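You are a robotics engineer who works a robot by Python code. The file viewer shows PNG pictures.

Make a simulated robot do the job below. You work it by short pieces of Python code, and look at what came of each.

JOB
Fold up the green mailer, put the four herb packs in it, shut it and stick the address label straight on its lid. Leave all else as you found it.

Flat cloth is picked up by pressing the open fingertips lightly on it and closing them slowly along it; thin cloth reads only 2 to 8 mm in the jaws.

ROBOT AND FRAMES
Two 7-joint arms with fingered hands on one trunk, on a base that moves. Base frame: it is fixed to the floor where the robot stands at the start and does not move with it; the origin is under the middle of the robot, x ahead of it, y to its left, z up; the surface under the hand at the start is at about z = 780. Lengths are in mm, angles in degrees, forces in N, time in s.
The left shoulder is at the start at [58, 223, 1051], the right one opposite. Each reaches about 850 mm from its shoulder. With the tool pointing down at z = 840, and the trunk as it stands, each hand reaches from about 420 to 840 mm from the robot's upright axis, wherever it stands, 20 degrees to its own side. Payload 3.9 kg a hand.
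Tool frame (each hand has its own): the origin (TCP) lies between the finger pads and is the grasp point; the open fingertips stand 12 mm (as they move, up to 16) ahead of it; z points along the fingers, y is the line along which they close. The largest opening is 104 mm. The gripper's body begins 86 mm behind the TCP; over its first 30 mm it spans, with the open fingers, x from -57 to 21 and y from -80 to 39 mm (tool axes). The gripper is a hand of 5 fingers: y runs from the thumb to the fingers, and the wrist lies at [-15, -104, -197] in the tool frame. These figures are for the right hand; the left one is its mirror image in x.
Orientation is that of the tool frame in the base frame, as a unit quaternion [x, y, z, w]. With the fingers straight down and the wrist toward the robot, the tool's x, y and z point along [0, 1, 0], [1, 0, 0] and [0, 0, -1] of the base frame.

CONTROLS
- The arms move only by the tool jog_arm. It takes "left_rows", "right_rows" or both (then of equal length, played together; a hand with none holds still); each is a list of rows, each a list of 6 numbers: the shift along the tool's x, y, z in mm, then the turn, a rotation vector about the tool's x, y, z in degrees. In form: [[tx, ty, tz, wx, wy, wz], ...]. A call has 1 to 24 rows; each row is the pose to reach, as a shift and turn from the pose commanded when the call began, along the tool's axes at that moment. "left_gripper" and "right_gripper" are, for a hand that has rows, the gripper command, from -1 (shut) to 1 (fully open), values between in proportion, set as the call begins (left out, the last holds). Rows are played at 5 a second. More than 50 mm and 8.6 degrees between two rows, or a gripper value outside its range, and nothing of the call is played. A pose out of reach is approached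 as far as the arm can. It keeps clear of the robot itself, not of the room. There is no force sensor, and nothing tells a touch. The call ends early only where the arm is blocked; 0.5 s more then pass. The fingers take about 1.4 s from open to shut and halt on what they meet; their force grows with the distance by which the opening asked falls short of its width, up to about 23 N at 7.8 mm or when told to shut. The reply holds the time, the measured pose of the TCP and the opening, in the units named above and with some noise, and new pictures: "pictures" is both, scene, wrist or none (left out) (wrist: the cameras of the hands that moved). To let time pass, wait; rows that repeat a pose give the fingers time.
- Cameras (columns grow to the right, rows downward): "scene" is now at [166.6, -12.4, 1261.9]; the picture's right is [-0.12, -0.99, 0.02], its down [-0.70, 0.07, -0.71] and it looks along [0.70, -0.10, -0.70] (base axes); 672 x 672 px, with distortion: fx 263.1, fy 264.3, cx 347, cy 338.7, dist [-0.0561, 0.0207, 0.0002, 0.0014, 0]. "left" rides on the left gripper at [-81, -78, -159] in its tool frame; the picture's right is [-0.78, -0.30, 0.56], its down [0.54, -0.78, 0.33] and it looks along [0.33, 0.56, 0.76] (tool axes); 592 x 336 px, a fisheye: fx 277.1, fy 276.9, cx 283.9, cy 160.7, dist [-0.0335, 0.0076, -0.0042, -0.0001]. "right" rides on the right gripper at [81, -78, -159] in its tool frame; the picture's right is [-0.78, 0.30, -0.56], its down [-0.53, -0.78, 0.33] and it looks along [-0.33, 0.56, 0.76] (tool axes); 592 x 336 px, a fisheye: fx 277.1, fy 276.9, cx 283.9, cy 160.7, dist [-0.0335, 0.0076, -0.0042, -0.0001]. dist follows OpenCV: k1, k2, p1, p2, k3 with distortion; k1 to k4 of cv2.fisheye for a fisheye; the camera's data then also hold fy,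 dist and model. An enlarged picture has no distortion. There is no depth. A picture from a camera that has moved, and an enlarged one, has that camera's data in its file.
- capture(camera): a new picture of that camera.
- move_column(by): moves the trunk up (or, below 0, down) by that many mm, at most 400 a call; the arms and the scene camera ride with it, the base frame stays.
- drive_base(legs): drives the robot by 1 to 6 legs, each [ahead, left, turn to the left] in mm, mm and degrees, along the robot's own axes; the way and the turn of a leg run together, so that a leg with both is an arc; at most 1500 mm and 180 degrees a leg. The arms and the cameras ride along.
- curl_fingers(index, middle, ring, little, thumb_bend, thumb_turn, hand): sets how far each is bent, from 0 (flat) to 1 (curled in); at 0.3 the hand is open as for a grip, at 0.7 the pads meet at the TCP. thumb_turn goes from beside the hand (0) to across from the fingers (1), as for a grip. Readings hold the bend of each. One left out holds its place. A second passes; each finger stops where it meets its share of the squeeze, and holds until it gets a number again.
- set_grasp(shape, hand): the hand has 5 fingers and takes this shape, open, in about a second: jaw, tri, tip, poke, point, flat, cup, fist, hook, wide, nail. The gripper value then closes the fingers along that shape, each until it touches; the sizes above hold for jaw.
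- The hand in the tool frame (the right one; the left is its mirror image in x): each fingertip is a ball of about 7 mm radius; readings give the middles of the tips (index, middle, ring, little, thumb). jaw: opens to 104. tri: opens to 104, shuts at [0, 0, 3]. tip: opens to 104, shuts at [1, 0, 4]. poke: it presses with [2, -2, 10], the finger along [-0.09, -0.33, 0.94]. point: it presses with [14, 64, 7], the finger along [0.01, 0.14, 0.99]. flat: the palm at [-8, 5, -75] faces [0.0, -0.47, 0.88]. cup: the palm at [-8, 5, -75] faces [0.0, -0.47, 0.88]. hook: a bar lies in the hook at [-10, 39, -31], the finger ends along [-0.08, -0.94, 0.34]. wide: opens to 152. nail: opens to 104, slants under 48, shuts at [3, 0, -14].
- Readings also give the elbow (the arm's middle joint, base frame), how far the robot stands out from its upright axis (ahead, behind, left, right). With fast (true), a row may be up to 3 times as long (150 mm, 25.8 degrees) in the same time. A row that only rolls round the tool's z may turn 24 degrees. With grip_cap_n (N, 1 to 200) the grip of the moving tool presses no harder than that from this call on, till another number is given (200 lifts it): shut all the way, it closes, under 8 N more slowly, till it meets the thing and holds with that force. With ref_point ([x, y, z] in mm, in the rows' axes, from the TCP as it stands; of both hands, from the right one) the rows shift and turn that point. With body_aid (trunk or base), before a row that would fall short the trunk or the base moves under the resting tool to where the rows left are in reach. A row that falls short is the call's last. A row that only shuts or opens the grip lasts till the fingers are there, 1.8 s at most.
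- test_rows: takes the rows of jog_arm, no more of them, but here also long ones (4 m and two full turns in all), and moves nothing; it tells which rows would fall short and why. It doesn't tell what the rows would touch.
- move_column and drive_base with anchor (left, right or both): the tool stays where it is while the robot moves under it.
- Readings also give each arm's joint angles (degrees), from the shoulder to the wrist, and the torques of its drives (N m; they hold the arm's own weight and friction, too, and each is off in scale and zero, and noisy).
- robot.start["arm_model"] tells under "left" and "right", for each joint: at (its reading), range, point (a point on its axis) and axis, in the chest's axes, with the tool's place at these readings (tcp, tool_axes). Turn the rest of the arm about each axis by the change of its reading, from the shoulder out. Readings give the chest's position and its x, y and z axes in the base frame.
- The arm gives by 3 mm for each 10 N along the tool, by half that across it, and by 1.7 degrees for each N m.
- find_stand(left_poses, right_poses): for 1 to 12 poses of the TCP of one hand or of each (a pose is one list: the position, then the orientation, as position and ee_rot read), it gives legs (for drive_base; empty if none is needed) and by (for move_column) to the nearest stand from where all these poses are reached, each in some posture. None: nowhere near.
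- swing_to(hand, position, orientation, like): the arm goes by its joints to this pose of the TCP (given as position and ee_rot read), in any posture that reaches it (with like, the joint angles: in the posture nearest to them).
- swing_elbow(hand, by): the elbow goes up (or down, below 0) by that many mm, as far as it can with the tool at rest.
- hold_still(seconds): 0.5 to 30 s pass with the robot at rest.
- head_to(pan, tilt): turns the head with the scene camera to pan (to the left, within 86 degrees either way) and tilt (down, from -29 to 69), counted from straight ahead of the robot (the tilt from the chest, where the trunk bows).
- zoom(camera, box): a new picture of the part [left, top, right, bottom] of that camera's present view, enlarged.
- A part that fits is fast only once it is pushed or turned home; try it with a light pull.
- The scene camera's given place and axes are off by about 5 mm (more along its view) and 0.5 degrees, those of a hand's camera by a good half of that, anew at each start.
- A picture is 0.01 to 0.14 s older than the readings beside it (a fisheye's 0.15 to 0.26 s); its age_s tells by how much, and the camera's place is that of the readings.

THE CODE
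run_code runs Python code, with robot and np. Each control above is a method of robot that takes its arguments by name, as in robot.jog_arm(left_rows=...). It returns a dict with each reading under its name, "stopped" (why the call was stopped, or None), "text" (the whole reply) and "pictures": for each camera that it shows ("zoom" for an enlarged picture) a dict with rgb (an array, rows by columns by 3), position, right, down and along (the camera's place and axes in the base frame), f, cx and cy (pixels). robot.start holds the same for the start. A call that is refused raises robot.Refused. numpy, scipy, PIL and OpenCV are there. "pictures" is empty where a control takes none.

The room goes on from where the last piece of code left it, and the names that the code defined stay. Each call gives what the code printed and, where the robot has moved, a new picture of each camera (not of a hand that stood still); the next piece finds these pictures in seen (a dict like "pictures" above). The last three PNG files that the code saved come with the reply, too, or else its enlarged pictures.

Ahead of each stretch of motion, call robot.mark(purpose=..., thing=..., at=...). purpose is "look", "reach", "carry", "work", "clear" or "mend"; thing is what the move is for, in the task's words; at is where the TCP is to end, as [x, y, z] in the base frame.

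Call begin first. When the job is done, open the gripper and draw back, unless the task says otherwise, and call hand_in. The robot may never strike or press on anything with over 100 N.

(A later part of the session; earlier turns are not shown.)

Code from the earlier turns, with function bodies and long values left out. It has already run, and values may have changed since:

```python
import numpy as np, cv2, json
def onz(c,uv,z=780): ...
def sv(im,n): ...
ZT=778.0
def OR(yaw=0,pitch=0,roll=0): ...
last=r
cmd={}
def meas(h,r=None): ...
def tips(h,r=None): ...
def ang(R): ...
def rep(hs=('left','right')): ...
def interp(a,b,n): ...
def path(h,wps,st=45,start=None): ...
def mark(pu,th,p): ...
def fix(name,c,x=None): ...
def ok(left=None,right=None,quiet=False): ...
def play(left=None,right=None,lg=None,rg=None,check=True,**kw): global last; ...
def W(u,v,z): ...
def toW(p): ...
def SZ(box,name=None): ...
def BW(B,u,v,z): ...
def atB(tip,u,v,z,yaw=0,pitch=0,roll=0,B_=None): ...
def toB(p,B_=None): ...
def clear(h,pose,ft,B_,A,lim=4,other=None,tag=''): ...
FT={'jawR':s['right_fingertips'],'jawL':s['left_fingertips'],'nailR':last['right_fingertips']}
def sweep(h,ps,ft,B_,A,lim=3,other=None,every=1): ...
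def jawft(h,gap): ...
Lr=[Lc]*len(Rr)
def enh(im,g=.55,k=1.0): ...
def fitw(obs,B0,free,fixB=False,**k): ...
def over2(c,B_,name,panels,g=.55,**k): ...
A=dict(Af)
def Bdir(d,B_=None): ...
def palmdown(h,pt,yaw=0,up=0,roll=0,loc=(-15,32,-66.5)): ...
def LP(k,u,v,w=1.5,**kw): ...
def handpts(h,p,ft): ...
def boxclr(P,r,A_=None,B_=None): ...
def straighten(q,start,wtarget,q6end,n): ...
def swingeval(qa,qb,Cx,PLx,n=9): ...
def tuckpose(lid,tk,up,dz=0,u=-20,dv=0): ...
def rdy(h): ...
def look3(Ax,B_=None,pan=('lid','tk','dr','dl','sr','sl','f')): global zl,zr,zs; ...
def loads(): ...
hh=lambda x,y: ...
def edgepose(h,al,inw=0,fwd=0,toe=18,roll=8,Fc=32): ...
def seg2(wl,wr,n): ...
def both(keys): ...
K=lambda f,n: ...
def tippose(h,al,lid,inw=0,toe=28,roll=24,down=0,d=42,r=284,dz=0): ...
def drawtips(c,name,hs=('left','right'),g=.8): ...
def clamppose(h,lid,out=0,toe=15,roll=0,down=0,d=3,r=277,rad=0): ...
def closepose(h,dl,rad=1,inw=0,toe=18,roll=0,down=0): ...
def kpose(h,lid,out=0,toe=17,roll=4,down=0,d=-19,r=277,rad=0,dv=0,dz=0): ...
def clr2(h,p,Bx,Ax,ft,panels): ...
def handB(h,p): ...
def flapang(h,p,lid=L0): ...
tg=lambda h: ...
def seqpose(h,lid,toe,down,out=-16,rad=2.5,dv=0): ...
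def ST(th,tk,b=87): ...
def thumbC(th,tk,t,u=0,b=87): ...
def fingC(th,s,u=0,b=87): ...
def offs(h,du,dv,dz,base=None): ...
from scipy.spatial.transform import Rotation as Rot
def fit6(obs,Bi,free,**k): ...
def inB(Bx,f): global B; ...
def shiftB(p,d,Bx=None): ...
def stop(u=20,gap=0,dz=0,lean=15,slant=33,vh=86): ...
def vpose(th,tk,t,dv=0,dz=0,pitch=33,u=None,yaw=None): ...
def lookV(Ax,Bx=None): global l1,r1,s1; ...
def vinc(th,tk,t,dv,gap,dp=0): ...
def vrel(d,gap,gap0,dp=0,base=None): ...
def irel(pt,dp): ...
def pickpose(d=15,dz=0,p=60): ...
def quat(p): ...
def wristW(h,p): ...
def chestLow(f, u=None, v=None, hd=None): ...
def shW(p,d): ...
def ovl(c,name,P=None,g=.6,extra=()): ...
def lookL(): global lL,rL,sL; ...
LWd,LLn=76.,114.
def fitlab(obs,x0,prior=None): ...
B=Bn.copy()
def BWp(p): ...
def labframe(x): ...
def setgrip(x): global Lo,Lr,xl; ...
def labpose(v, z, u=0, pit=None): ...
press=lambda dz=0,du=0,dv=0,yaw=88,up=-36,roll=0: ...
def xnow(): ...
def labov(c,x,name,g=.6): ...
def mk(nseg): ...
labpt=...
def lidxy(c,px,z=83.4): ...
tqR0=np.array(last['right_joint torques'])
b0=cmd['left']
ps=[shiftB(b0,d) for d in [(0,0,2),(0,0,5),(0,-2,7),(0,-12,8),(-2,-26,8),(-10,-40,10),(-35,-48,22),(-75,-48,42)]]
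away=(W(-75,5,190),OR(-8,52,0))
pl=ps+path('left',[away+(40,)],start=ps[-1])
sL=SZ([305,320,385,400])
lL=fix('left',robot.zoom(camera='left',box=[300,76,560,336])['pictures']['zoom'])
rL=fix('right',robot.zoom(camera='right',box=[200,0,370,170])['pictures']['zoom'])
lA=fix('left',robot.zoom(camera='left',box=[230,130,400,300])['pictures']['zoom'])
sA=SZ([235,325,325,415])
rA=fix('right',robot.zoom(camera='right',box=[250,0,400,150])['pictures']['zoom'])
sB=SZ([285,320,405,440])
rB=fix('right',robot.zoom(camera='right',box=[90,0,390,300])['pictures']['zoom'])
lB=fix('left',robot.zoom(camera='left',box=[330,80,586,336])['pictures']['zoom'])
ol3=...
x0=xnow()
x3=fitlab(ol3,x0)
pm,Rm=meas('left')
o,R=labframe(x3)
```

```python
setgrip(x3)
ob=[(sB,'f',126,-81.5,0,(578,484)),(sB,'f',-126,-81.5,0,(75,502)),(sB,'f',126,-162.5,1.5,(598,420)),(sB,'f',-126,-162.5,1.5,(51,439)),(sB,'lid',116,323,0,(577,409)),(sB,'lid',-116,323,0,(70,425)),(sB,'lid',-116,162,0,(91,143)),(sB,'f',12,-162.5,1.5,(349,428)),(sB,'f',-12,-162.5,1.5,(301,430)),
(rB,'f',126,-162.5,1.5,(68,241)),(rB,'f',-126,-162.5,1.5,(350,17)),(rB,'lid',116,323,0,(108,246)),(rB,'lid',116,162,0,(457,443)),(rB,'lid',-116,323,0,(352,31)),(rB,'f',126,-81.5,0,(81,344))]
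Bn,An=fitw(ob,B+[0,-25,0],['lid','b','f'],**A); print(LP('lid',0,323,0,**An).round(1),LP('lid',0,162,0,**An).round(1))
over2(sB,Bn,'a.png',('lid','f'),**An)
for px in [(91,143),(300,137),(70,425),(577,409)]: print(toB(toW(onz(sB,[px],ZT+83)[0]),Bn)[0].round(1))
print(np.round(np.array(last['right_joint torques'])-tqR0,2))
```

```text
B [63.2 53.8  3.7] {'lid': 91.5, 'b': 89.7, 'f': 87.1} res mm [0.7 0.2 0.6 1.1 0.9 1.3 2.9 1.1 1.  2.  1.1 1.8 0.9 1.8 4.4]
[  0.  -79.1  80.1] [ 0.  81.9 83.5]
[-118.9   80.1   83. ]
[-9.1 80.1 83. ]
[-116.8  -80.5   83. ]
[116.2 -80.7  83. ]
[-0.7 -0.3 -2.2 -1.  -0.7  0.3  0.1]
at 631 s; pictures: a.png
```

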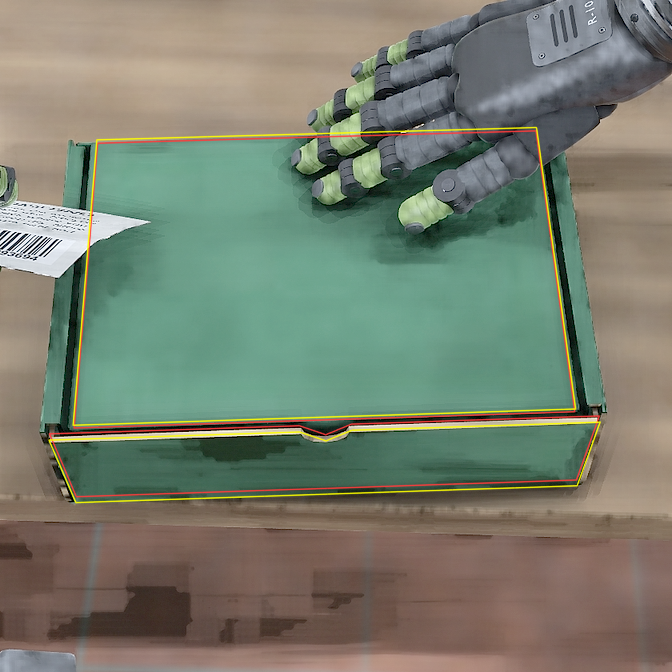

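```python
B=Bn.copy();A.update(An); Mb=np.c_[Bdir([1,0,0]),Bdir([0,1,0]),Bdir([0,0,1])]
vc=-0.3; vF=vc+57; ZL=83.0
TGT=[np.array(BW(B,u,vc+v,ZL)) for u,v in ((-38,-57),(38,-57),(38,57),(-38,57))]
def c1pose(v,h,pit,u=0):
    R=Mb@Rot.from_euler('x',-pit,degrees=True).as_matrix(); Rh=R@Lr.T
    o=BWp([u,v,ZL+h])-R@np.array([0,38.,0]); return (o-Rh@Lo,Rh)
def press(dz=0,du=0,dv=0,yaw=88,up=-36,roll=5): return palmdown('right',(6+du,27+dv,ZL+dz),yaw,up,roll,loc=(-11,74,-73.5))
for r_ in (-5,0,5): print(r_,[toB(toW(press(roll=r_)[0]+press(roll=r_)[1]@f))[0].round(1).tolist() for f in FT['flatR'][[0,1,2,4]]])
hov=c1pose(vF-49.2,57.7+9,36); endp=c1pose(vF-76,1.5,56)
print(ang(hov[1]),ang(endp[1]))
g18=jawft('left',18)
clear('left',endp,g18,B,A,lim=16,tag='end'); 
for r_ in (-5,0,5): clear('right',press(roll=r_),FT['flatR'],B,A,lim=6,other=('left',endp,g18),tag=f'press {r_}')
print([toB(toW(endp[0]+endp[1]@f))[0].round(1).tolist() for f in g18])
```

```text
-5 [[11.9, 4.0, 96.5], [3.3, 27.0, 89.2], [13.3, 49.3, 91.9], [49.4, -27.0, 119.0]]
0 [[13.1, 3.4, 94.9], [3.3, 26.4, 89.2], [12.1, 49.0, 93.4], [52.1, -27.1, 115.3]]
5 [[14.3, 3.1, 93.2], [3.3, 25.8, 89.1], [11.0, 48.5, 95.0], [54.8, -26.9, 111.6]]
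[ 6.2 50.8  3.3] [ 4.9 30.8  4. ]
end thumbT-lid:11 thumbD-lid:14
press -5 indexD-OTHER:-8 indexM-OTHER:-8 indexT-OTHER:-5 middleT-lid:-0 ringT-lid:2 middleD-lid:3 ringD-lid:6
press 0 indexM-OTHER:-7 indexD-OTHER:-7 indexT-OTHER:-3 middleT-lid:-0 middleD-lid:3 ringT-lid:4 indexT-lid:6
press 5 indexM-OTHER:-5 indexD-OTHER:-5 indexT-OTHER:-2 middleT-lid:-0 middleD-lid:3 indexT-lid:4 ringT-lid:5
[[4.6, -8.3, 116.1], [-12.3, -8.4, 117.2], [-28.1, -10.0, 122.1], [-42.2, -15.9, 135.2], [-2.0, -36.9, 100.8]]
at 631 s; pictures: none, as the robot has not moved
```

```python
preR=press(28,70,2,yaw=82,roll=3)
pr=interp(cmd['right'],shiftB(cmd['right'],(6,0,16)),2); pr+=interp(pr[-1],preR,5)
mid=c1pose(vF-60,57.7+24,36,u=-45); pl=interp(cmd['left'],mid,4)+interp(mid,hov,3)
mark('mend','address label, which clung to the thumb',hov[0])
play(pl,pr)
rep()
xn=xnow(); print(xn.round(1),[labpt(xn,u,LLn).round(1).tolist() for u in (-38,38)])
sL=SZ([305,330,385,410]); labov(sL,xn,'a.png',.8)
lL=fix('left',robot.zoom(camera='left',box=[240,136,440,336])['pictures']['zoom']); labov(lL,xn,'b.png')
rL=fix('right',robot.zoom(camera='right',box=[220,0,380,160])['pictures']['zoom']); labov(rL,xn,'c.png')
```

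```text
t 634.0 stopped None
left tcp [ 62.5  47.1 174.8] ypr [ 5.9 50.7  3.3] err [ 0.1  0.8 -0. ] gap 17.5 bend [0.63, 0.63, 0.63, 0.63, 0.63, 1.0]
   tips [[67.6, 60.9, 185.3], [51.0, 59.1, 185.3], [35.7, 54.7, 190.1], [20.2, 45.4, 199.4], [62.6, 39.2, 161.0]]
   q [16.0, 15.6, -66.3, 108.0, -63.6, -74.0, 76.2] elb [-204.8 -299.   190.4] tq [10.0, -2.54, 3.25, 5.99, -0.65, 0.42, -0.01]
right tcp [239.2  73.7  95. ] ypr [87.2  1.7 -2.3] err [-0.5  0.9  0.4] gap 0.0 bend [0.0, 0.0, 0.0, 0.0, 0.7, 0.0]
   tips [[143.4, 65.9, 121.4], [134.7, 89.1, 117.8], [143.3, 110.3, 123.4], [168.5, 129.5, 135.1], [182.1, 33.6, 141.9]]
   q [66.2, 45.7, -91.2, 84.0, 110.3, -45.2, -64.9] elb [ 527.9 -148.1  394. ] tq [14.2, 2.15, 6.82, 0.48, 0.5, 0.39, 0.08]
[  0.1 -22.4 172.1  -0.2   0.1  36.1   9.1   9.4] [[-37.5, 57.2, 91.7], [38.5, 56.9, 91.8]]
at 634 s; pictures: scene, right, left, a.png, b.png, c.png
```

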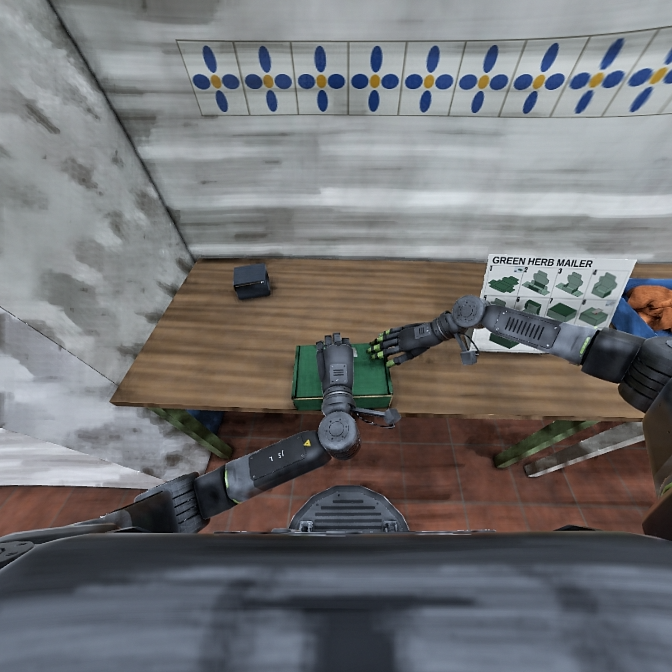

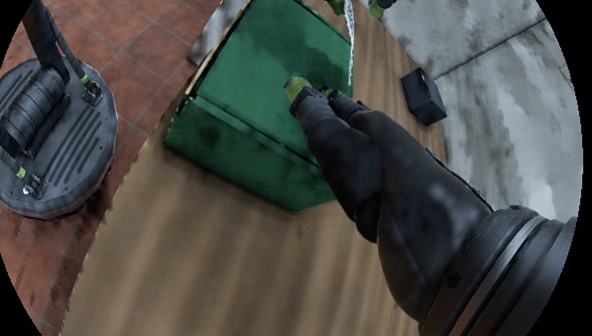

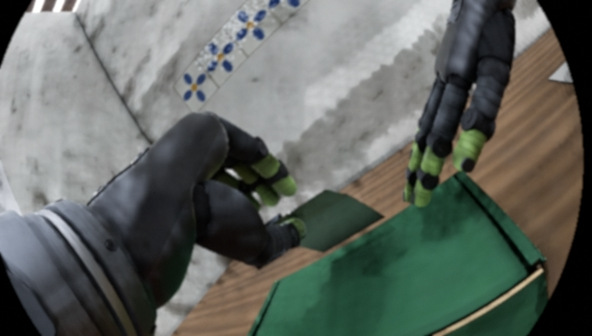

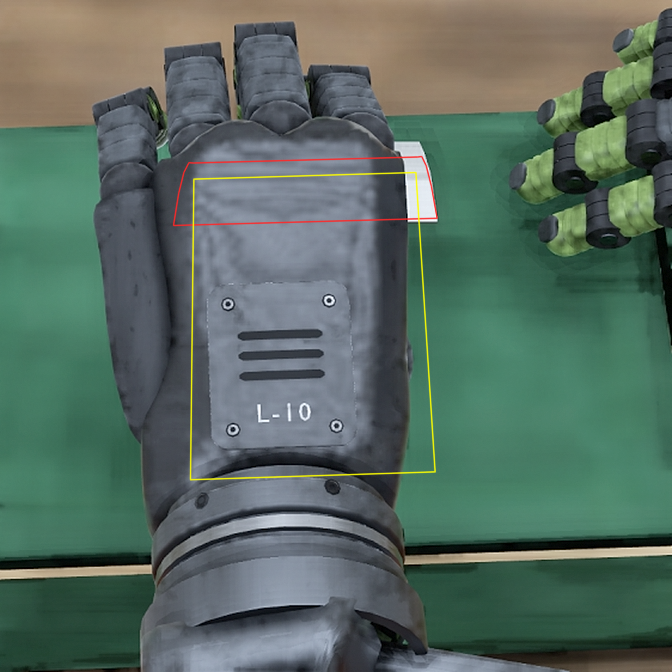

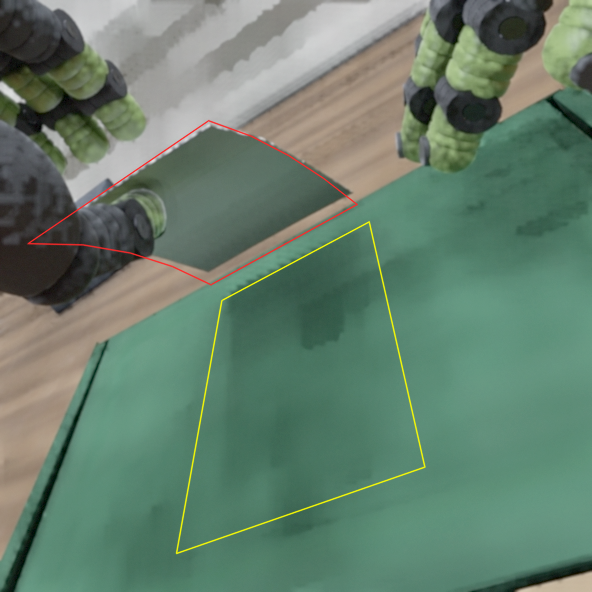

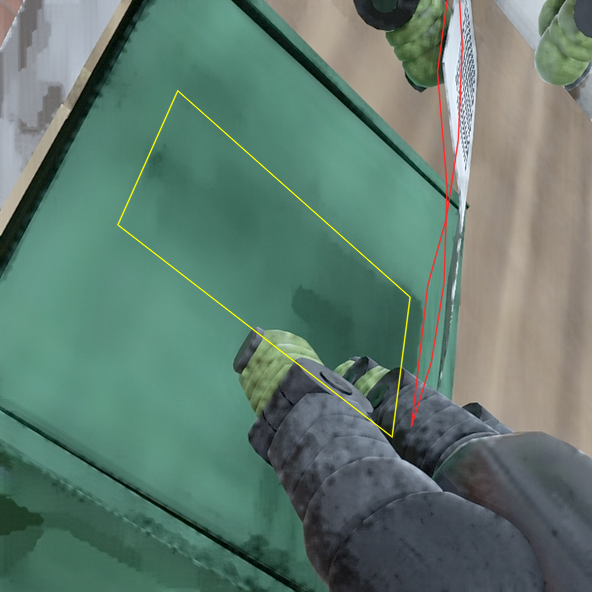

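```python
arc=[(54,60,36),(54,55,36),(54.8,52,36),(59.5,47,37),(64,40.5,39),(68,33.5,42),(71,26,46),(73,19,50),(74.3,12.5,53),(75.3,7,55),(75.8,3,56)]
ps=[c1pose(vF-X,h,p) for X,h,p in arc]
mark('carry','address label',ps[-1][0])
play(ps,None)
rep()
def lookS():
    global sL,lL,rL
    sL=SZ([305,330,385,410]); labov(sL,None,'a.png',.8)
    lL=fix('left',robot.zoom(camera='left',box=[240,136,420,316])['pictures']['zoom']); labov(lL,None,'b.png',.5)
    rL=fix('right',robot.zoom(camera='right',box=[220,0,380,160])['pictures']['zoom']); labov(rL,None,'c.png')
lookS()
```

```text
t 636.9 stopped None
left tcp [ 63.2  27.6 114.9] ypr [ 4.5 30.6  4. ] err [-0.4 -1.6  0.2] gap 18.2 bend [0.63, 0.63, 0.63, 0.63, 0.62, 1.0]
   tips [[68.2, 44.2, 120.1], [51.5, 42.5, 120.4], [36.1, 40.1, 126.1], [20.4, 34.5, 137.8], [63.9, 14.0, 103.6]]
   q [14.6, 13.8, -61.9, 108.8, -43.4, -76.9, 65.8] elb [-192.7 -302.   186.4] tq [9.88, -3.52, 2.51, 6.07, -0.59, 0.61, 0.01]
right tcp [239.2  73.6  95. ] ypr [87.2  1.7 -2.3] err [-0.6  0.9  0.4] gap 0.0 bend [0.0, 0.0, 0.0, 0.0, 0.7, 0.0]
   tips [[143.3, 65.9, 121.4], [134.6, 89.0, 117.8], [143.2, 110.2, 123.4], [168.4, 129.5, 135.1], [182.0, 33.5, 141.9]]
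   q [66.1, 45.7, -91.2, 84.0, 110.3, -45.2, -65.0] elb [ 528.  -145.   394.9] tq [14.28, 1.97, 6.67, 0.64, 0.48, 0.44, 0.11]
at 637 s; pictures: scene, left, a.png, b.png, c.png
```

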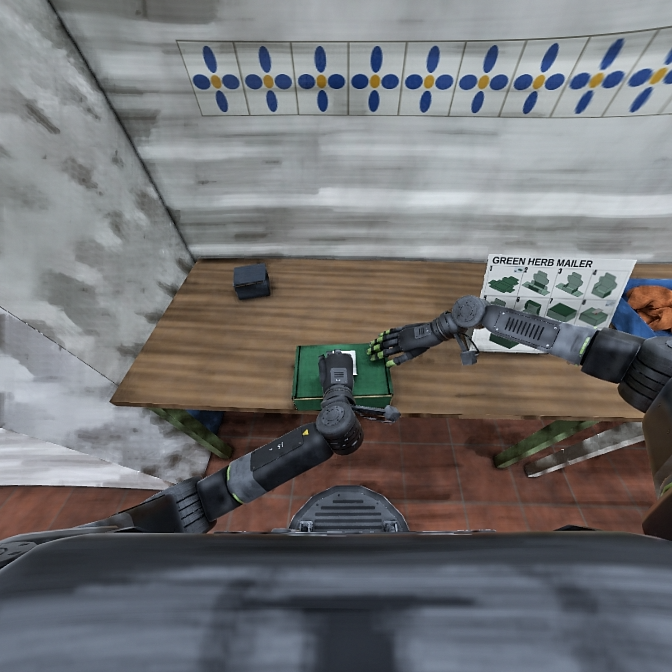

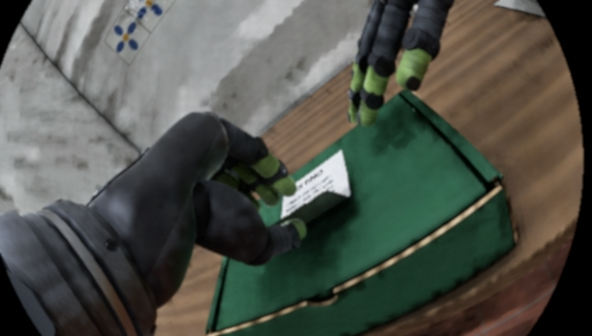

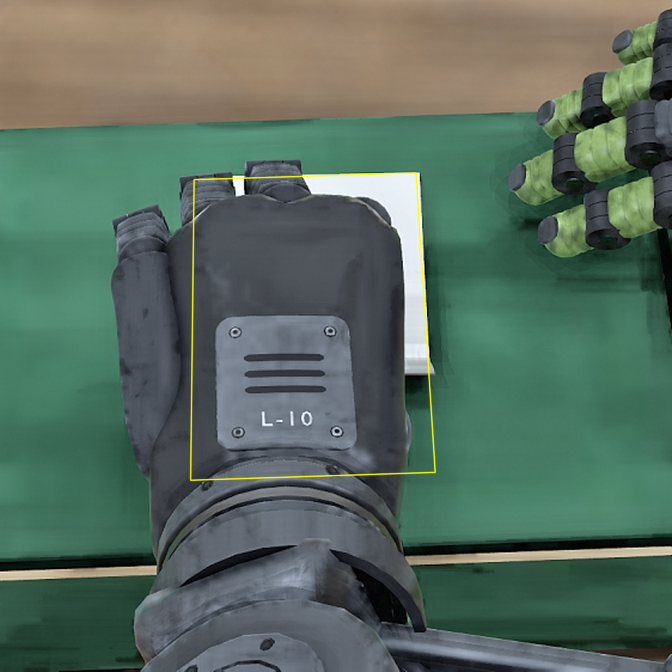

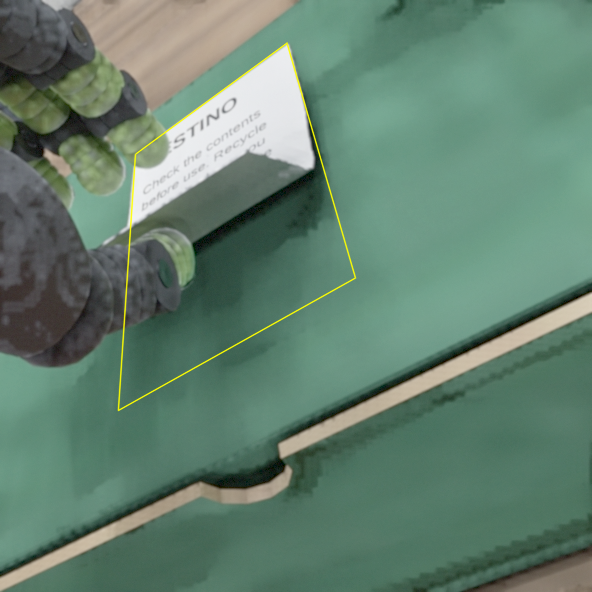

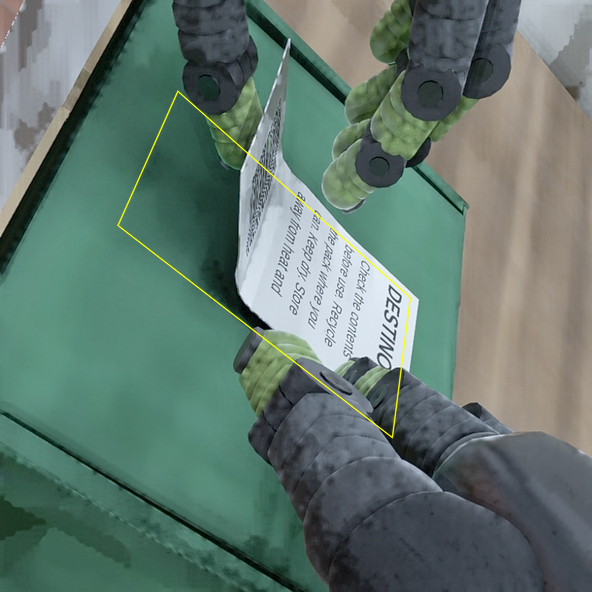

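```python
pk=dict(roll=6)
pr=path('right',[press(16,30,4,yaw=86,**pk)+(16,),press(6,4,3,**pk)+(14,),press(0,0,2,**pk)+(5,),press(-11,0,2,**pk)+(4,)])
e0=c1pose(vF-76,0,56); pl=interp(cmd['left'],e0,3); pl+=[e0]*(len(pr)-3)
sweep('right',pr,FT['flatR'],B,A,lim=-9,other=('left',e0,g18))
tqR0=np.array(last['right_joint torques']); tqL0=np.array(last['left_joint torques'])
mark('work','address label',pr[-1][0])
play(pl,pr)
rep(); print([toB(t)[0].round(1).tolist() for t in tips('right')]); print(np.round(np.array(last['right_joint torques'])-tqR0,2),np.round(np.array(last['left_joint torques'])-tqL0,2))
lookS()
```

```text
t 639.5 stopped None
left tcp [ 63.2  27.5 111.7] ypr [ 4.5 30.6  4. ] err [-0.3 -1.5 -0. ] gap 16.6 bend [0.63, 0.63, 0.63, 0.63, 0.63, 1.0]
   tips [[68.2, 44.2, 116.9], [51.6, 42.4, 117.2], [36.2, 40.0, 122.9], [20.4, 34.4, 134.6], [62.3, 13.5, 100.2]]
   q [14.5, 13.9, -61.9, 108.3, -43.6, -76.5, 66.2] elb [-193.9 -300.4  183.5] tq [10.85, -3.16, 2.83, 6.47, -0.67, 0.47, -0.03]
right tcp [169.4  83.8  60. ] ypr [94.9  3.1 -5. ] err [-1.5  0.9  4.6] gap 0.0 bend [0.0, 0.0, 0.0, 0.0, 0.7, 0.0]
   tips [[74.2, 60.5, 89.8], [60.9, 81.7, 90.2], [70.2, 105.7, 92.2], [92.9, 127.7, 104.3], [119.5, 34.3, 106.2]]
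   q [63.2, 33.5, -90.6, 74.0, 110.9, -44.8, -73.2] elb [ 470.9 -118.1  365.5] tq [12.17, 0.73, 4.27, 0.56, 0.0, 0.25, 0.0]
[[11.4, 6.0, 89.8], [-0.5, 28.0, 90.2], [10.3, 51.4, 92.2], [34.4, 71.8, 104.3], [54.9, -23.1, 106.2]]
[-2.1 -1.2 -2.4 -0.1 -0.5 -0.2 -0.1] [ 1.   0.4  0.3  0.4 -0.1 -0.1 -0. ]
at 639 s; pictures: scene, right, left, a.png, b.png, c.png
```

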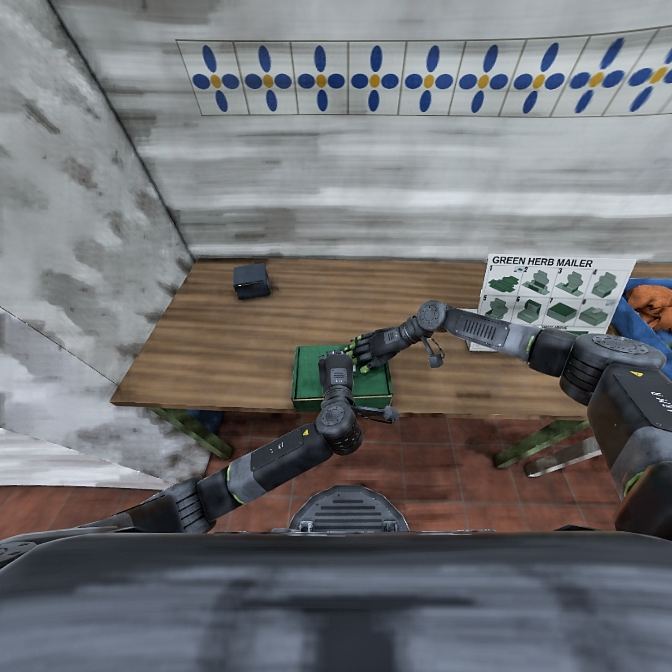

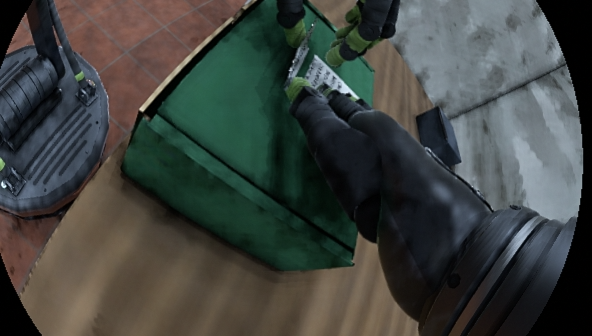

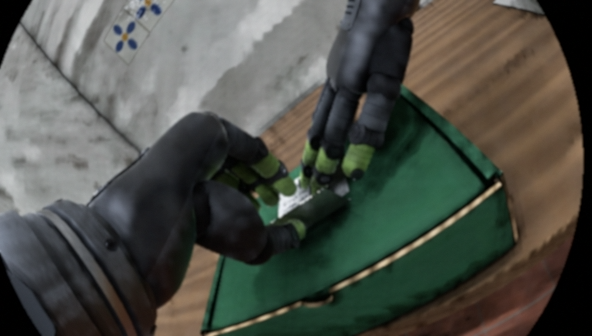

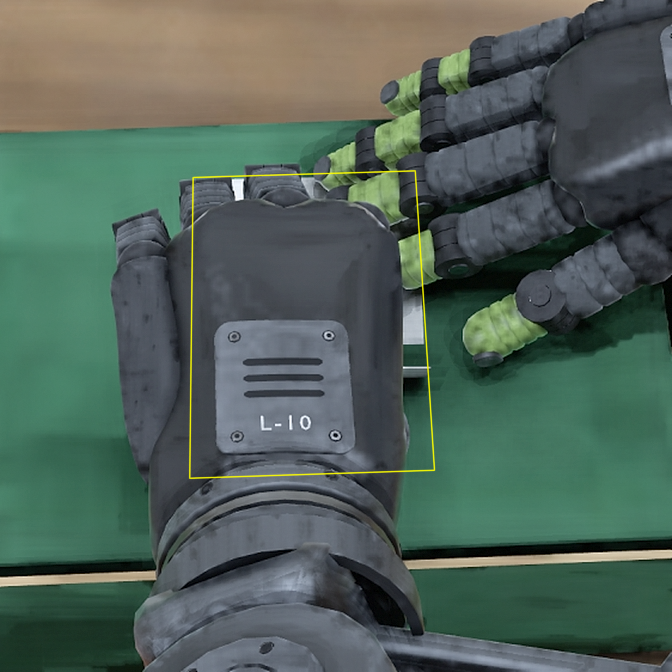

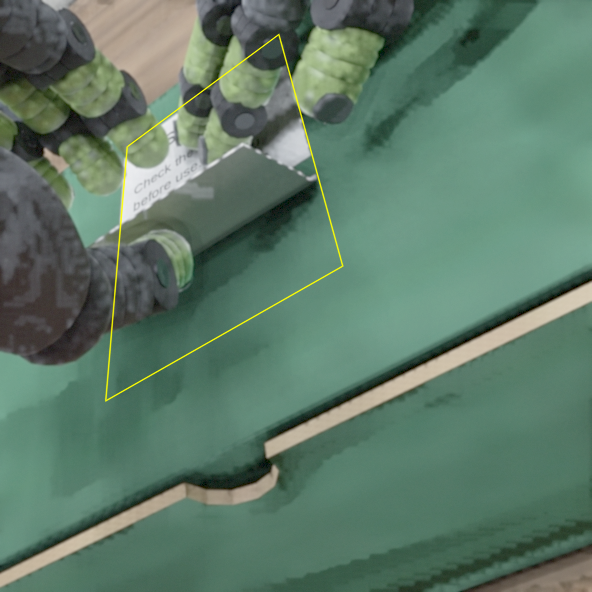

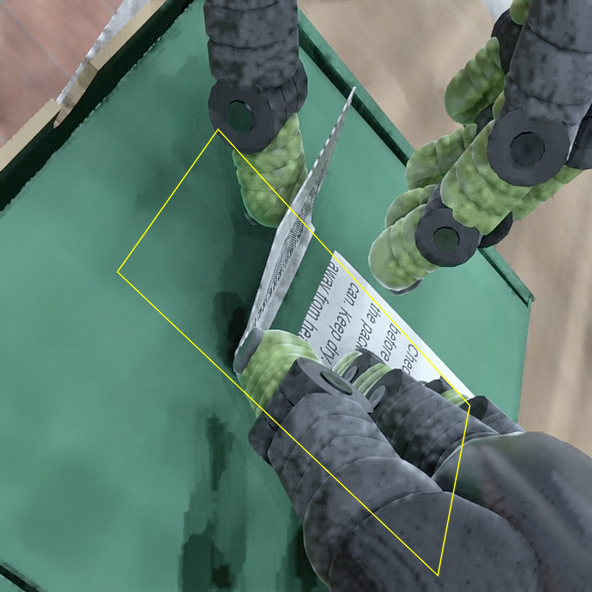

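```python
e0=cmd['left']; dn=np.array([0,-0.82,-0.57])
pl=[shiftB(e0,dn*d) for d in (0,2,4,6,8,10)]
pr=[press(-14,0,2,**pk)]*len(pl)
tqL1=np.array(last['left_joint torques'])
mark('clear','address label',pl[-1][0])
play(pl,pr)
rep(); print([toB(t)[0].round(1).tolist() for t in tips('left')]); print(np.round(np.array(last['right_joint torques'])-tqR0,2),np.round(np.array(last['left_joint torques'])-tqL1,2))
lookS()
```

```text
t 641.7 stopped None
left tcp [ 63.5  20.9 108. ] ypr [ 4.5 30.8  4. ] err [-0.6  0.1  2. ] gap 15.6 bend [0.63, 0.63, 0.63, 0.63, 0.64, 1.0]
   tips [[68.5, 37.5, 113.2], [51.9, 35.8, 113.6], [36.5, 33.3, 119.3], [20.7, 27.7, 130.9], [63.6, 6.8, 97.0]]
   q [13.3, 14.1, -62.4, 108.5, -44.8, -76.5, 66.9] elb [-195.4 -306.5  183.2] tq [9.8, -3.78, 2.31, 5.69, -0.65, 0.56, 0.04]
right tcp [168.3  83.7  59.4] ypr [94.9  4.3 -5. ] err [-2.6  0.8  7. ] gap 96.3 bend [0.01, 0.0, 0.0, 0.0, 0.7, 0.0]
   tips [[76.7, 62.0, 89.2], [62.9, 83.2, 88.5], [69.8, 105.5, 93.6], [92.7, 127.5, 105.2], [119.4, 34.2, 106.6]]
   q [62.4, 33.6, -89.8, 73.9, 111.7, -44.6, -74.5] elb [ 472.  -116.8  360.6] tq [10.56, 2.0, 1.52, -1.05, -0.96, -0.3, 0.02]
[[4.2, -16.6, 113.2], [-12.5, -17.2, 113.6], [-28.0, -18.7, 119.3], [-44.1, -23.3, 130.9], [-2.6, -46.9, 97.0]]
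[-3.7  0.  -5.2 -1.7 -1.4 -0.7 -0.1] [-1.1 -0.6 -0.5 -0.8  0.   0.1  0.1]
at 642 s; pictures: scene, right, left, a.png, b.png, c.png
```

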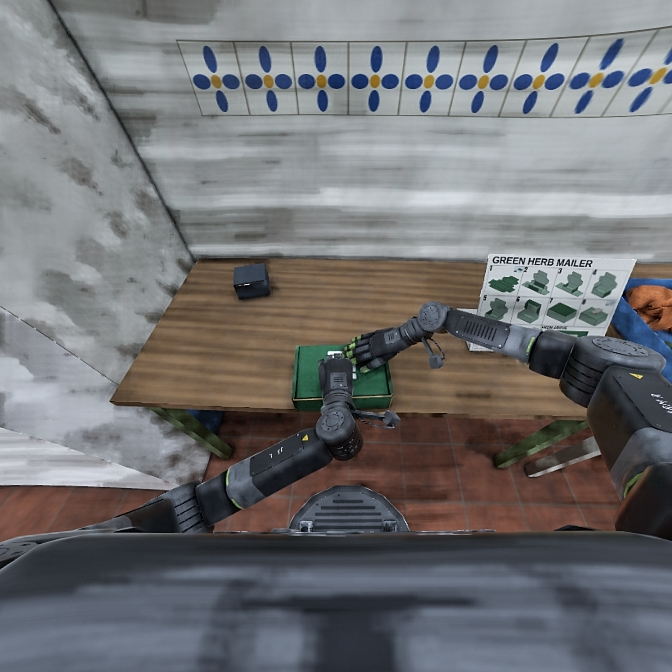

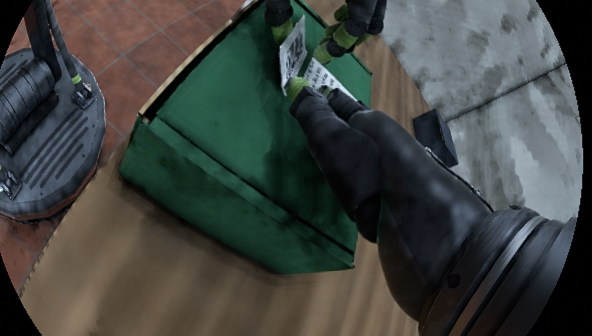

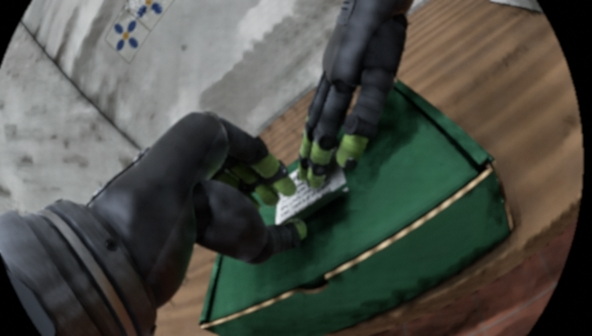

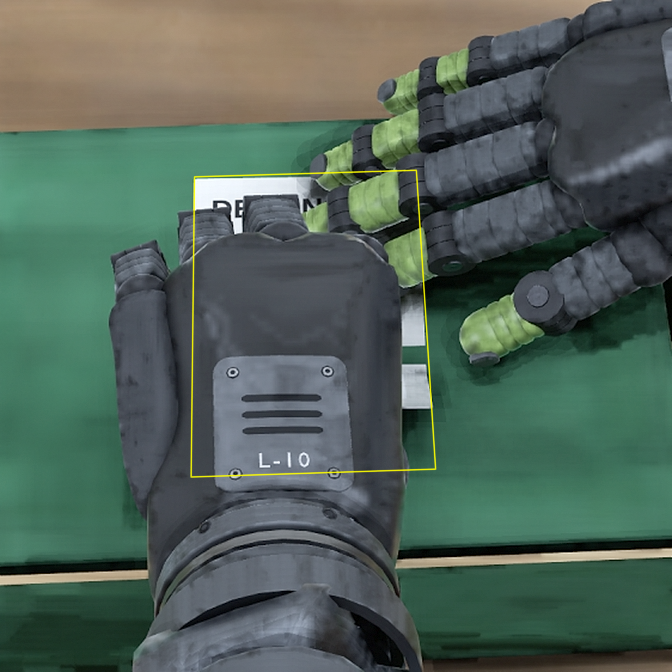

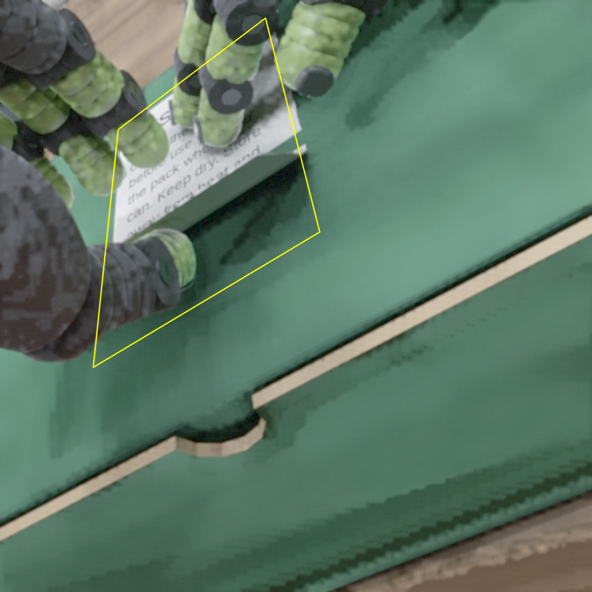

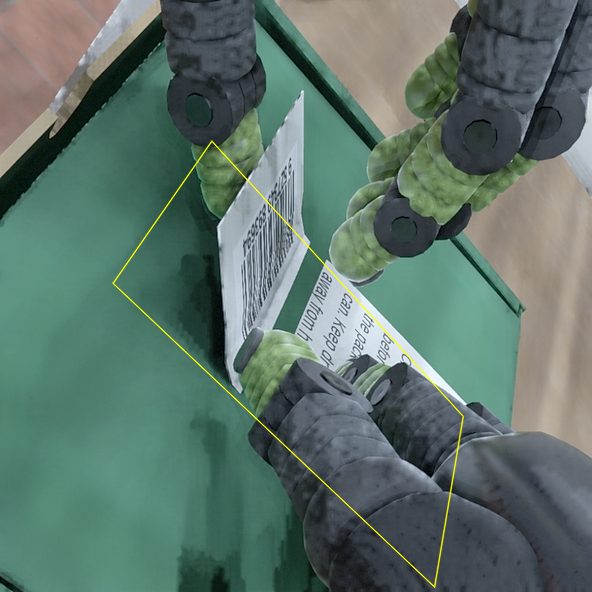

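```python
e1=cmd['left']
pl=[shiftB(e1,(0,-d,0)) for d in (2.5,5,8,11,14)]
mark('clear','address label',pl[-1][0])
play(pl,None)
rep(); print([toB(t)[0].round(1).tolist() for t in tips('left')]); print(np.round(np.array(last['right_joint torques'])-tqR0,2),np.round(np.array(last['left_joint torques'])-tqL1,2))
lookS()
```

```text
t 643.2 stopped None
left tcp [ 64.1   6.7 107.2] ypr [ 4.5 30.8  4. ] err [-0.9 -0.2  1.2] gap 15.6 bend [0.63, 0.63, 0.63, 0.63, 0.64, 1.0]
   tips [[69.1, 23.3, 112.4], [52.5, 21.5, 112.8], [37.1, 19.1, 118.5], [21.4, 13.5, 130.1], [64.3, -7.5, 96.2]]
   q [11.8, 14.4, -63.2, 110.0, -46.3, -77.4, 67.0] elb [-197.4 -316.8  179. ] tq [9.97, -3.15, 2.71, 6.11, -0.56, 0.48, -0.01]
right tcp [167.8  83.9  59.7] ypr [94.7  4.2 -5.1] err [-3.1  1.   7.3] gap 0.1 bend [0.0, 0.0, 0.0, 0.0, 0.7, 0.0]
   tips [[75.1, 60.9, 89.4], [63.0, 82.8, 88.2], [69.2, 105.9, 93.8], [92.2, 127.8, 105.5], [118.7, 34.4, 106.7]]
   q [62.4, 33.6, -89.8, 73.9, 111.7, -44.5, -74.3] elb [ 472.  -116.8  360.6] tq [10.05, 2.81, 1.42, -0.71, -0.95, -0.51, -0.02]
[[3.9, -30.8, 112.4], [-12.8, -31.5, 112.8], [-28.3, -33.0, 118.5], [-44.4, -37.5, 130.1], [-2.9, -61.2, 96.2]]
[-4.2  0.8 -5.2 -1.4 -1.4 -0.9 -0.1] [-0.9  0.  -0.1 -0.4  0.1  0.   0. ]
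at 643 s; pictures: scene, right, left, a.png, b.png, c.png
```

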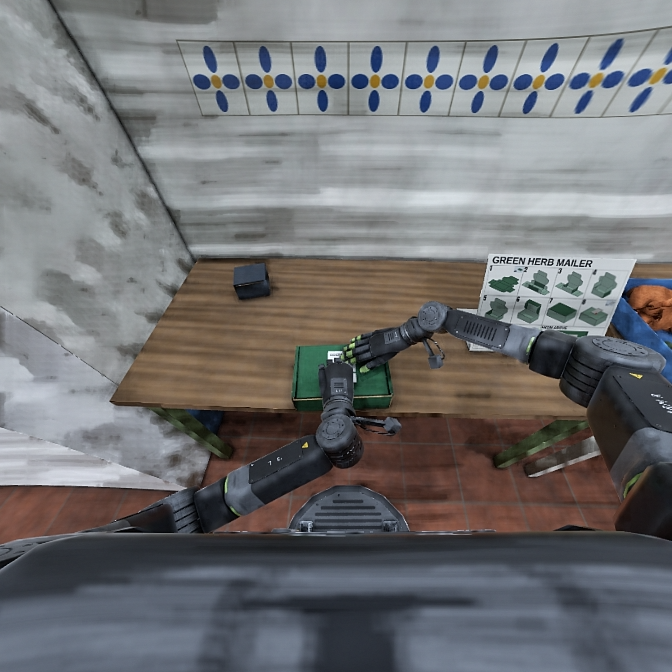

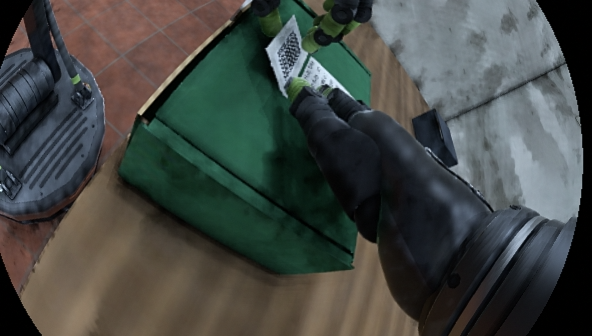

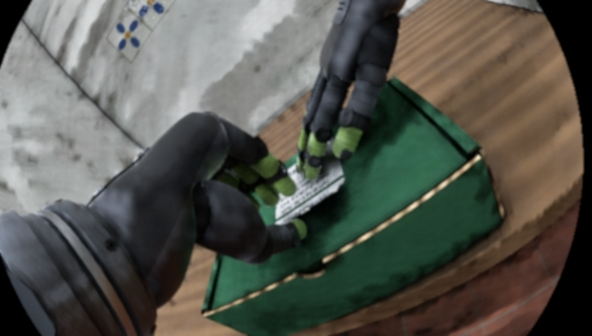

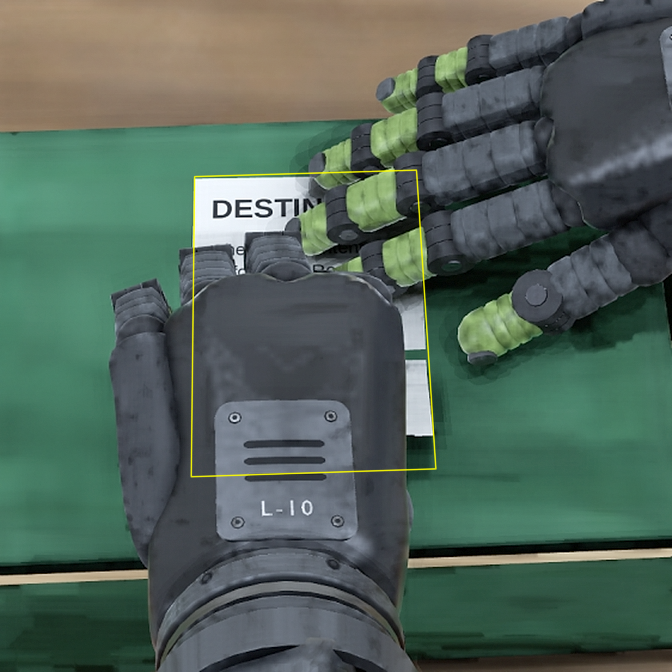

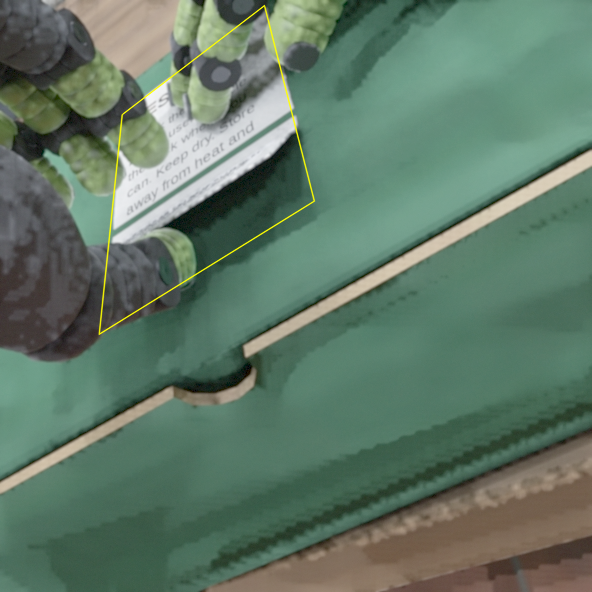

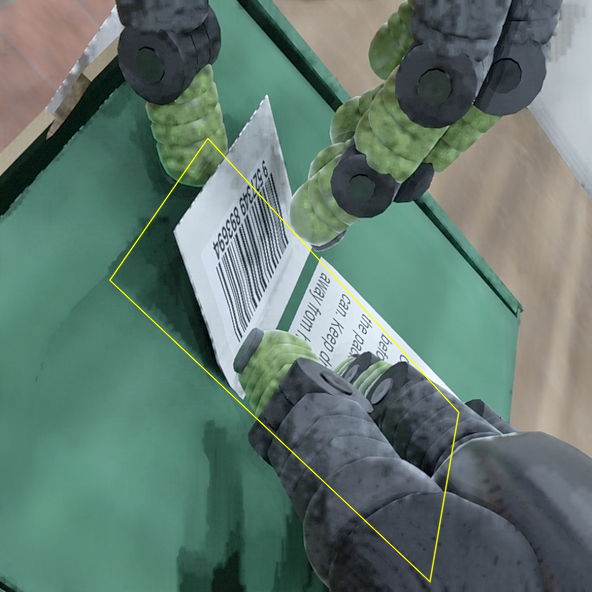

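```python
e2=cmd['left']
pl=[shiftB(e2,d) for d in [(0,-5,0),(0,-10,0.5),(0,-14,3),(0,-15,12),(0,-15,22)]]
mark('clear','address label',pl[-1][0])
play(pl,None)
rep(); lookS()
```

```text
t 644.6 stopped None
left tcp [ 66.   -9.8 128.8] ypr [ 4.5 30.8  4. ] err [ 0.1 -1.6  0.8] gap 15.6 bend [0.63, 0.63, 0.63, 0.63, 0.64, 1.0]
   tips [[71.0, 6.8, 134.0], [54.4, 5.1, 134.4], [39.0, 2.6, 140.1], [23.3, -3.0, 151.7], [66.2, -23.9, 117.8]]
   q [11.1, 14.6, -64.1, 115.0, -46.7, -81.1, 64.2] elb [-198.2 -319.3  180.5] tq [8.86, -3.42, 2.86, 6.01, -0.59, 0.48, -0.05]
right tcp [168.   83.8  59.1] ypr [94.9  4.3 -5.1] err [-2.9  0.9  6.7] gap 0.1 bend [0.0, 0.0, 0.0, 0.0, 0.7, 0.0]
   tips [[75.4, 60.6, 89.0], [63.2, 82.7, 88.2], [69.5, 105.6, 93.4], [92.5, 127.6, 105.0], [119.1, 34.2, 106.2]]
   q [62.2, 33.6, -89.7, 73.7, 111.8, -44.5, -74.7] elb [ 474.  -120.5  360.3] tq [10.01, 2.47, 1.5, -1.21, -1.03, -0.45, 0.0]
at 645 s; pictures: scene, left, a.png, b.png, c.png
```

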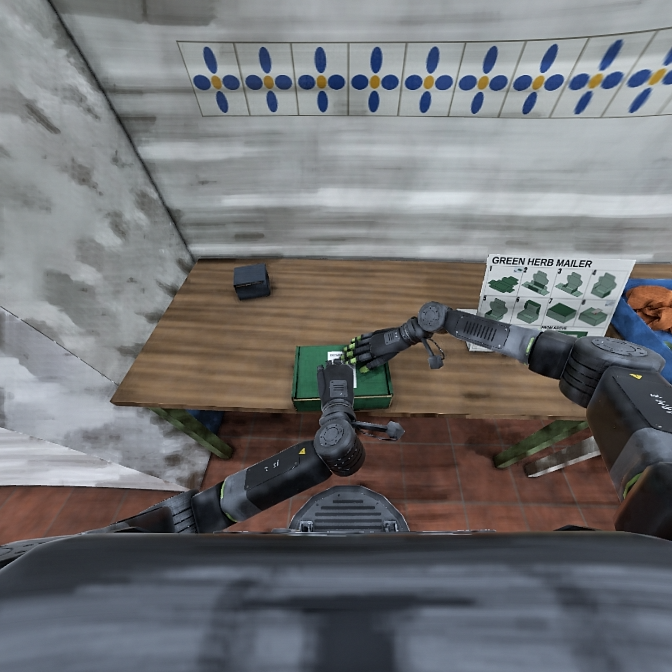

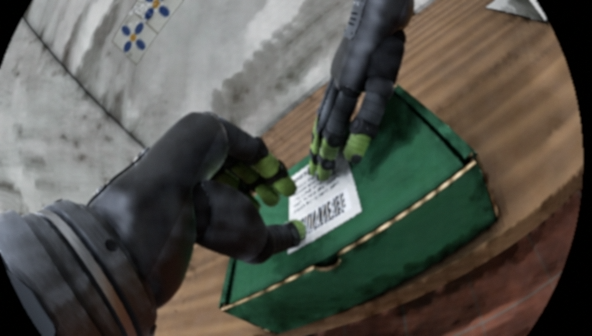

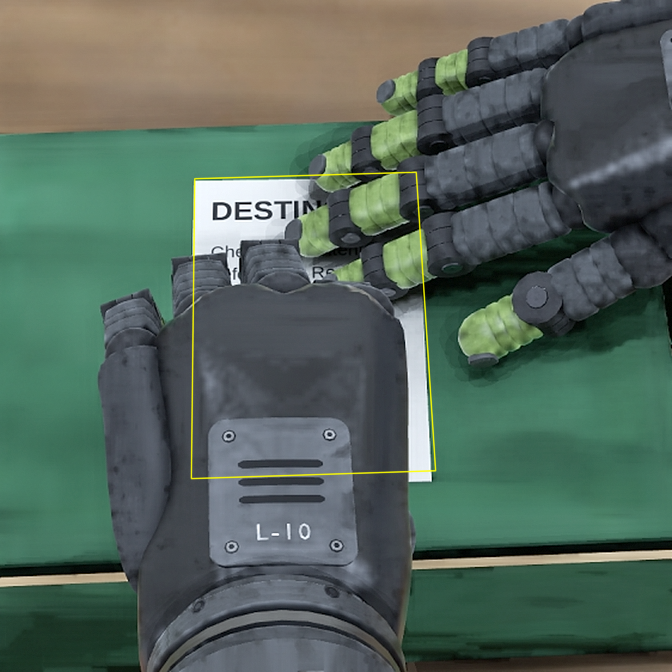

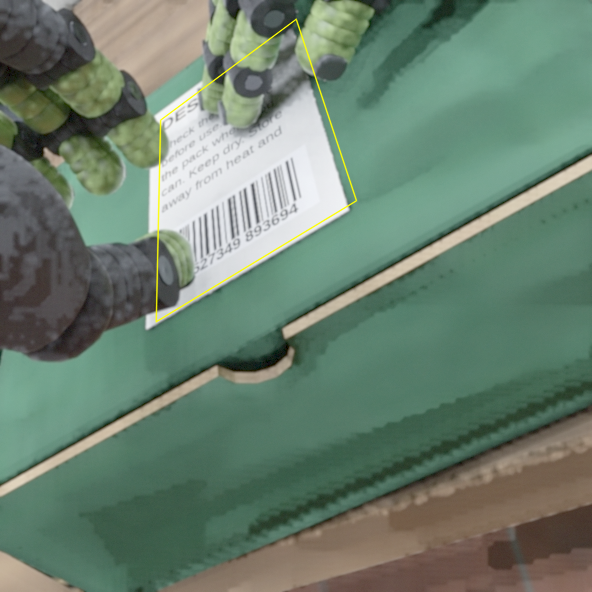

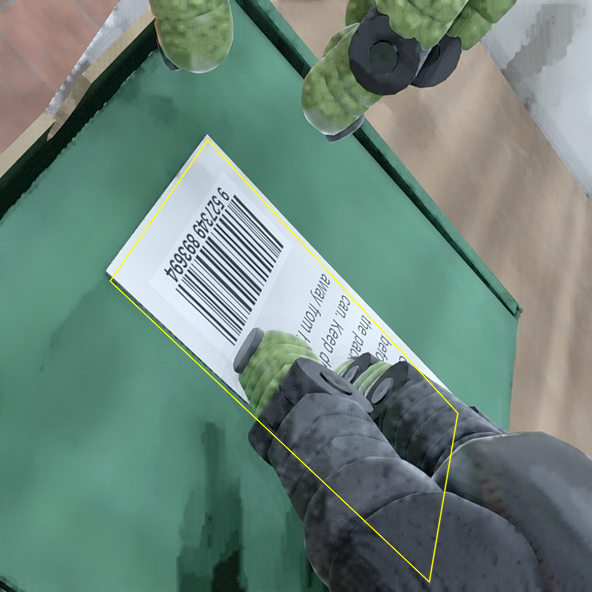

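```python
G4=68; f4=jawft('left',G4); FM=(f4[0]+f4[1])/2
fp=lambda z,v=-40,u=-1,p=20: atB(FM,u,v,z,yaw=-2,pitch=p)
wp=[fp(138,-42,p=27),fp(130,-41,p=23),fp(118,-40),fp(104),fp(94),fp(89),fp(86),fp(83)]
pl=wp
print([toB(toW(pl[-1][0]+pl[-1][1]@f))[0].round(1).tolist() for f in f4], ok(pl,None))
sweep('left',pl,np.array([jawft('left',g) for g in (22,37,52,66,68,68,68,68)]),B,A,lim=5,other=('right',meas('right'),FT['flatR']))
```

```text
[[7.4, -40.7, 83.2], [-9.4, -39.3, 82.8], [-25.9, -39.8, 86.3], [-41.3, -45.2, 101.9], [-1.7, -117.3, 56.3]] True
5 [ 68. -26.  81.] middleT-lid:1 indexT-lid:1 ringT-lid:4
6 [ 68. -26.  78.] middleT-lid:-2 indexT-lid:-2 ringT-lid:1 middleD-lid:4 indexD-lid:5
7 [ 68. -26.  75.] middleT-lid:-5 indexT-lid:-5 ringT-lid:-2 middleD-lid:1 indexD-lid:2 ringD-lid:5
at 645 s; pictures: scene
```

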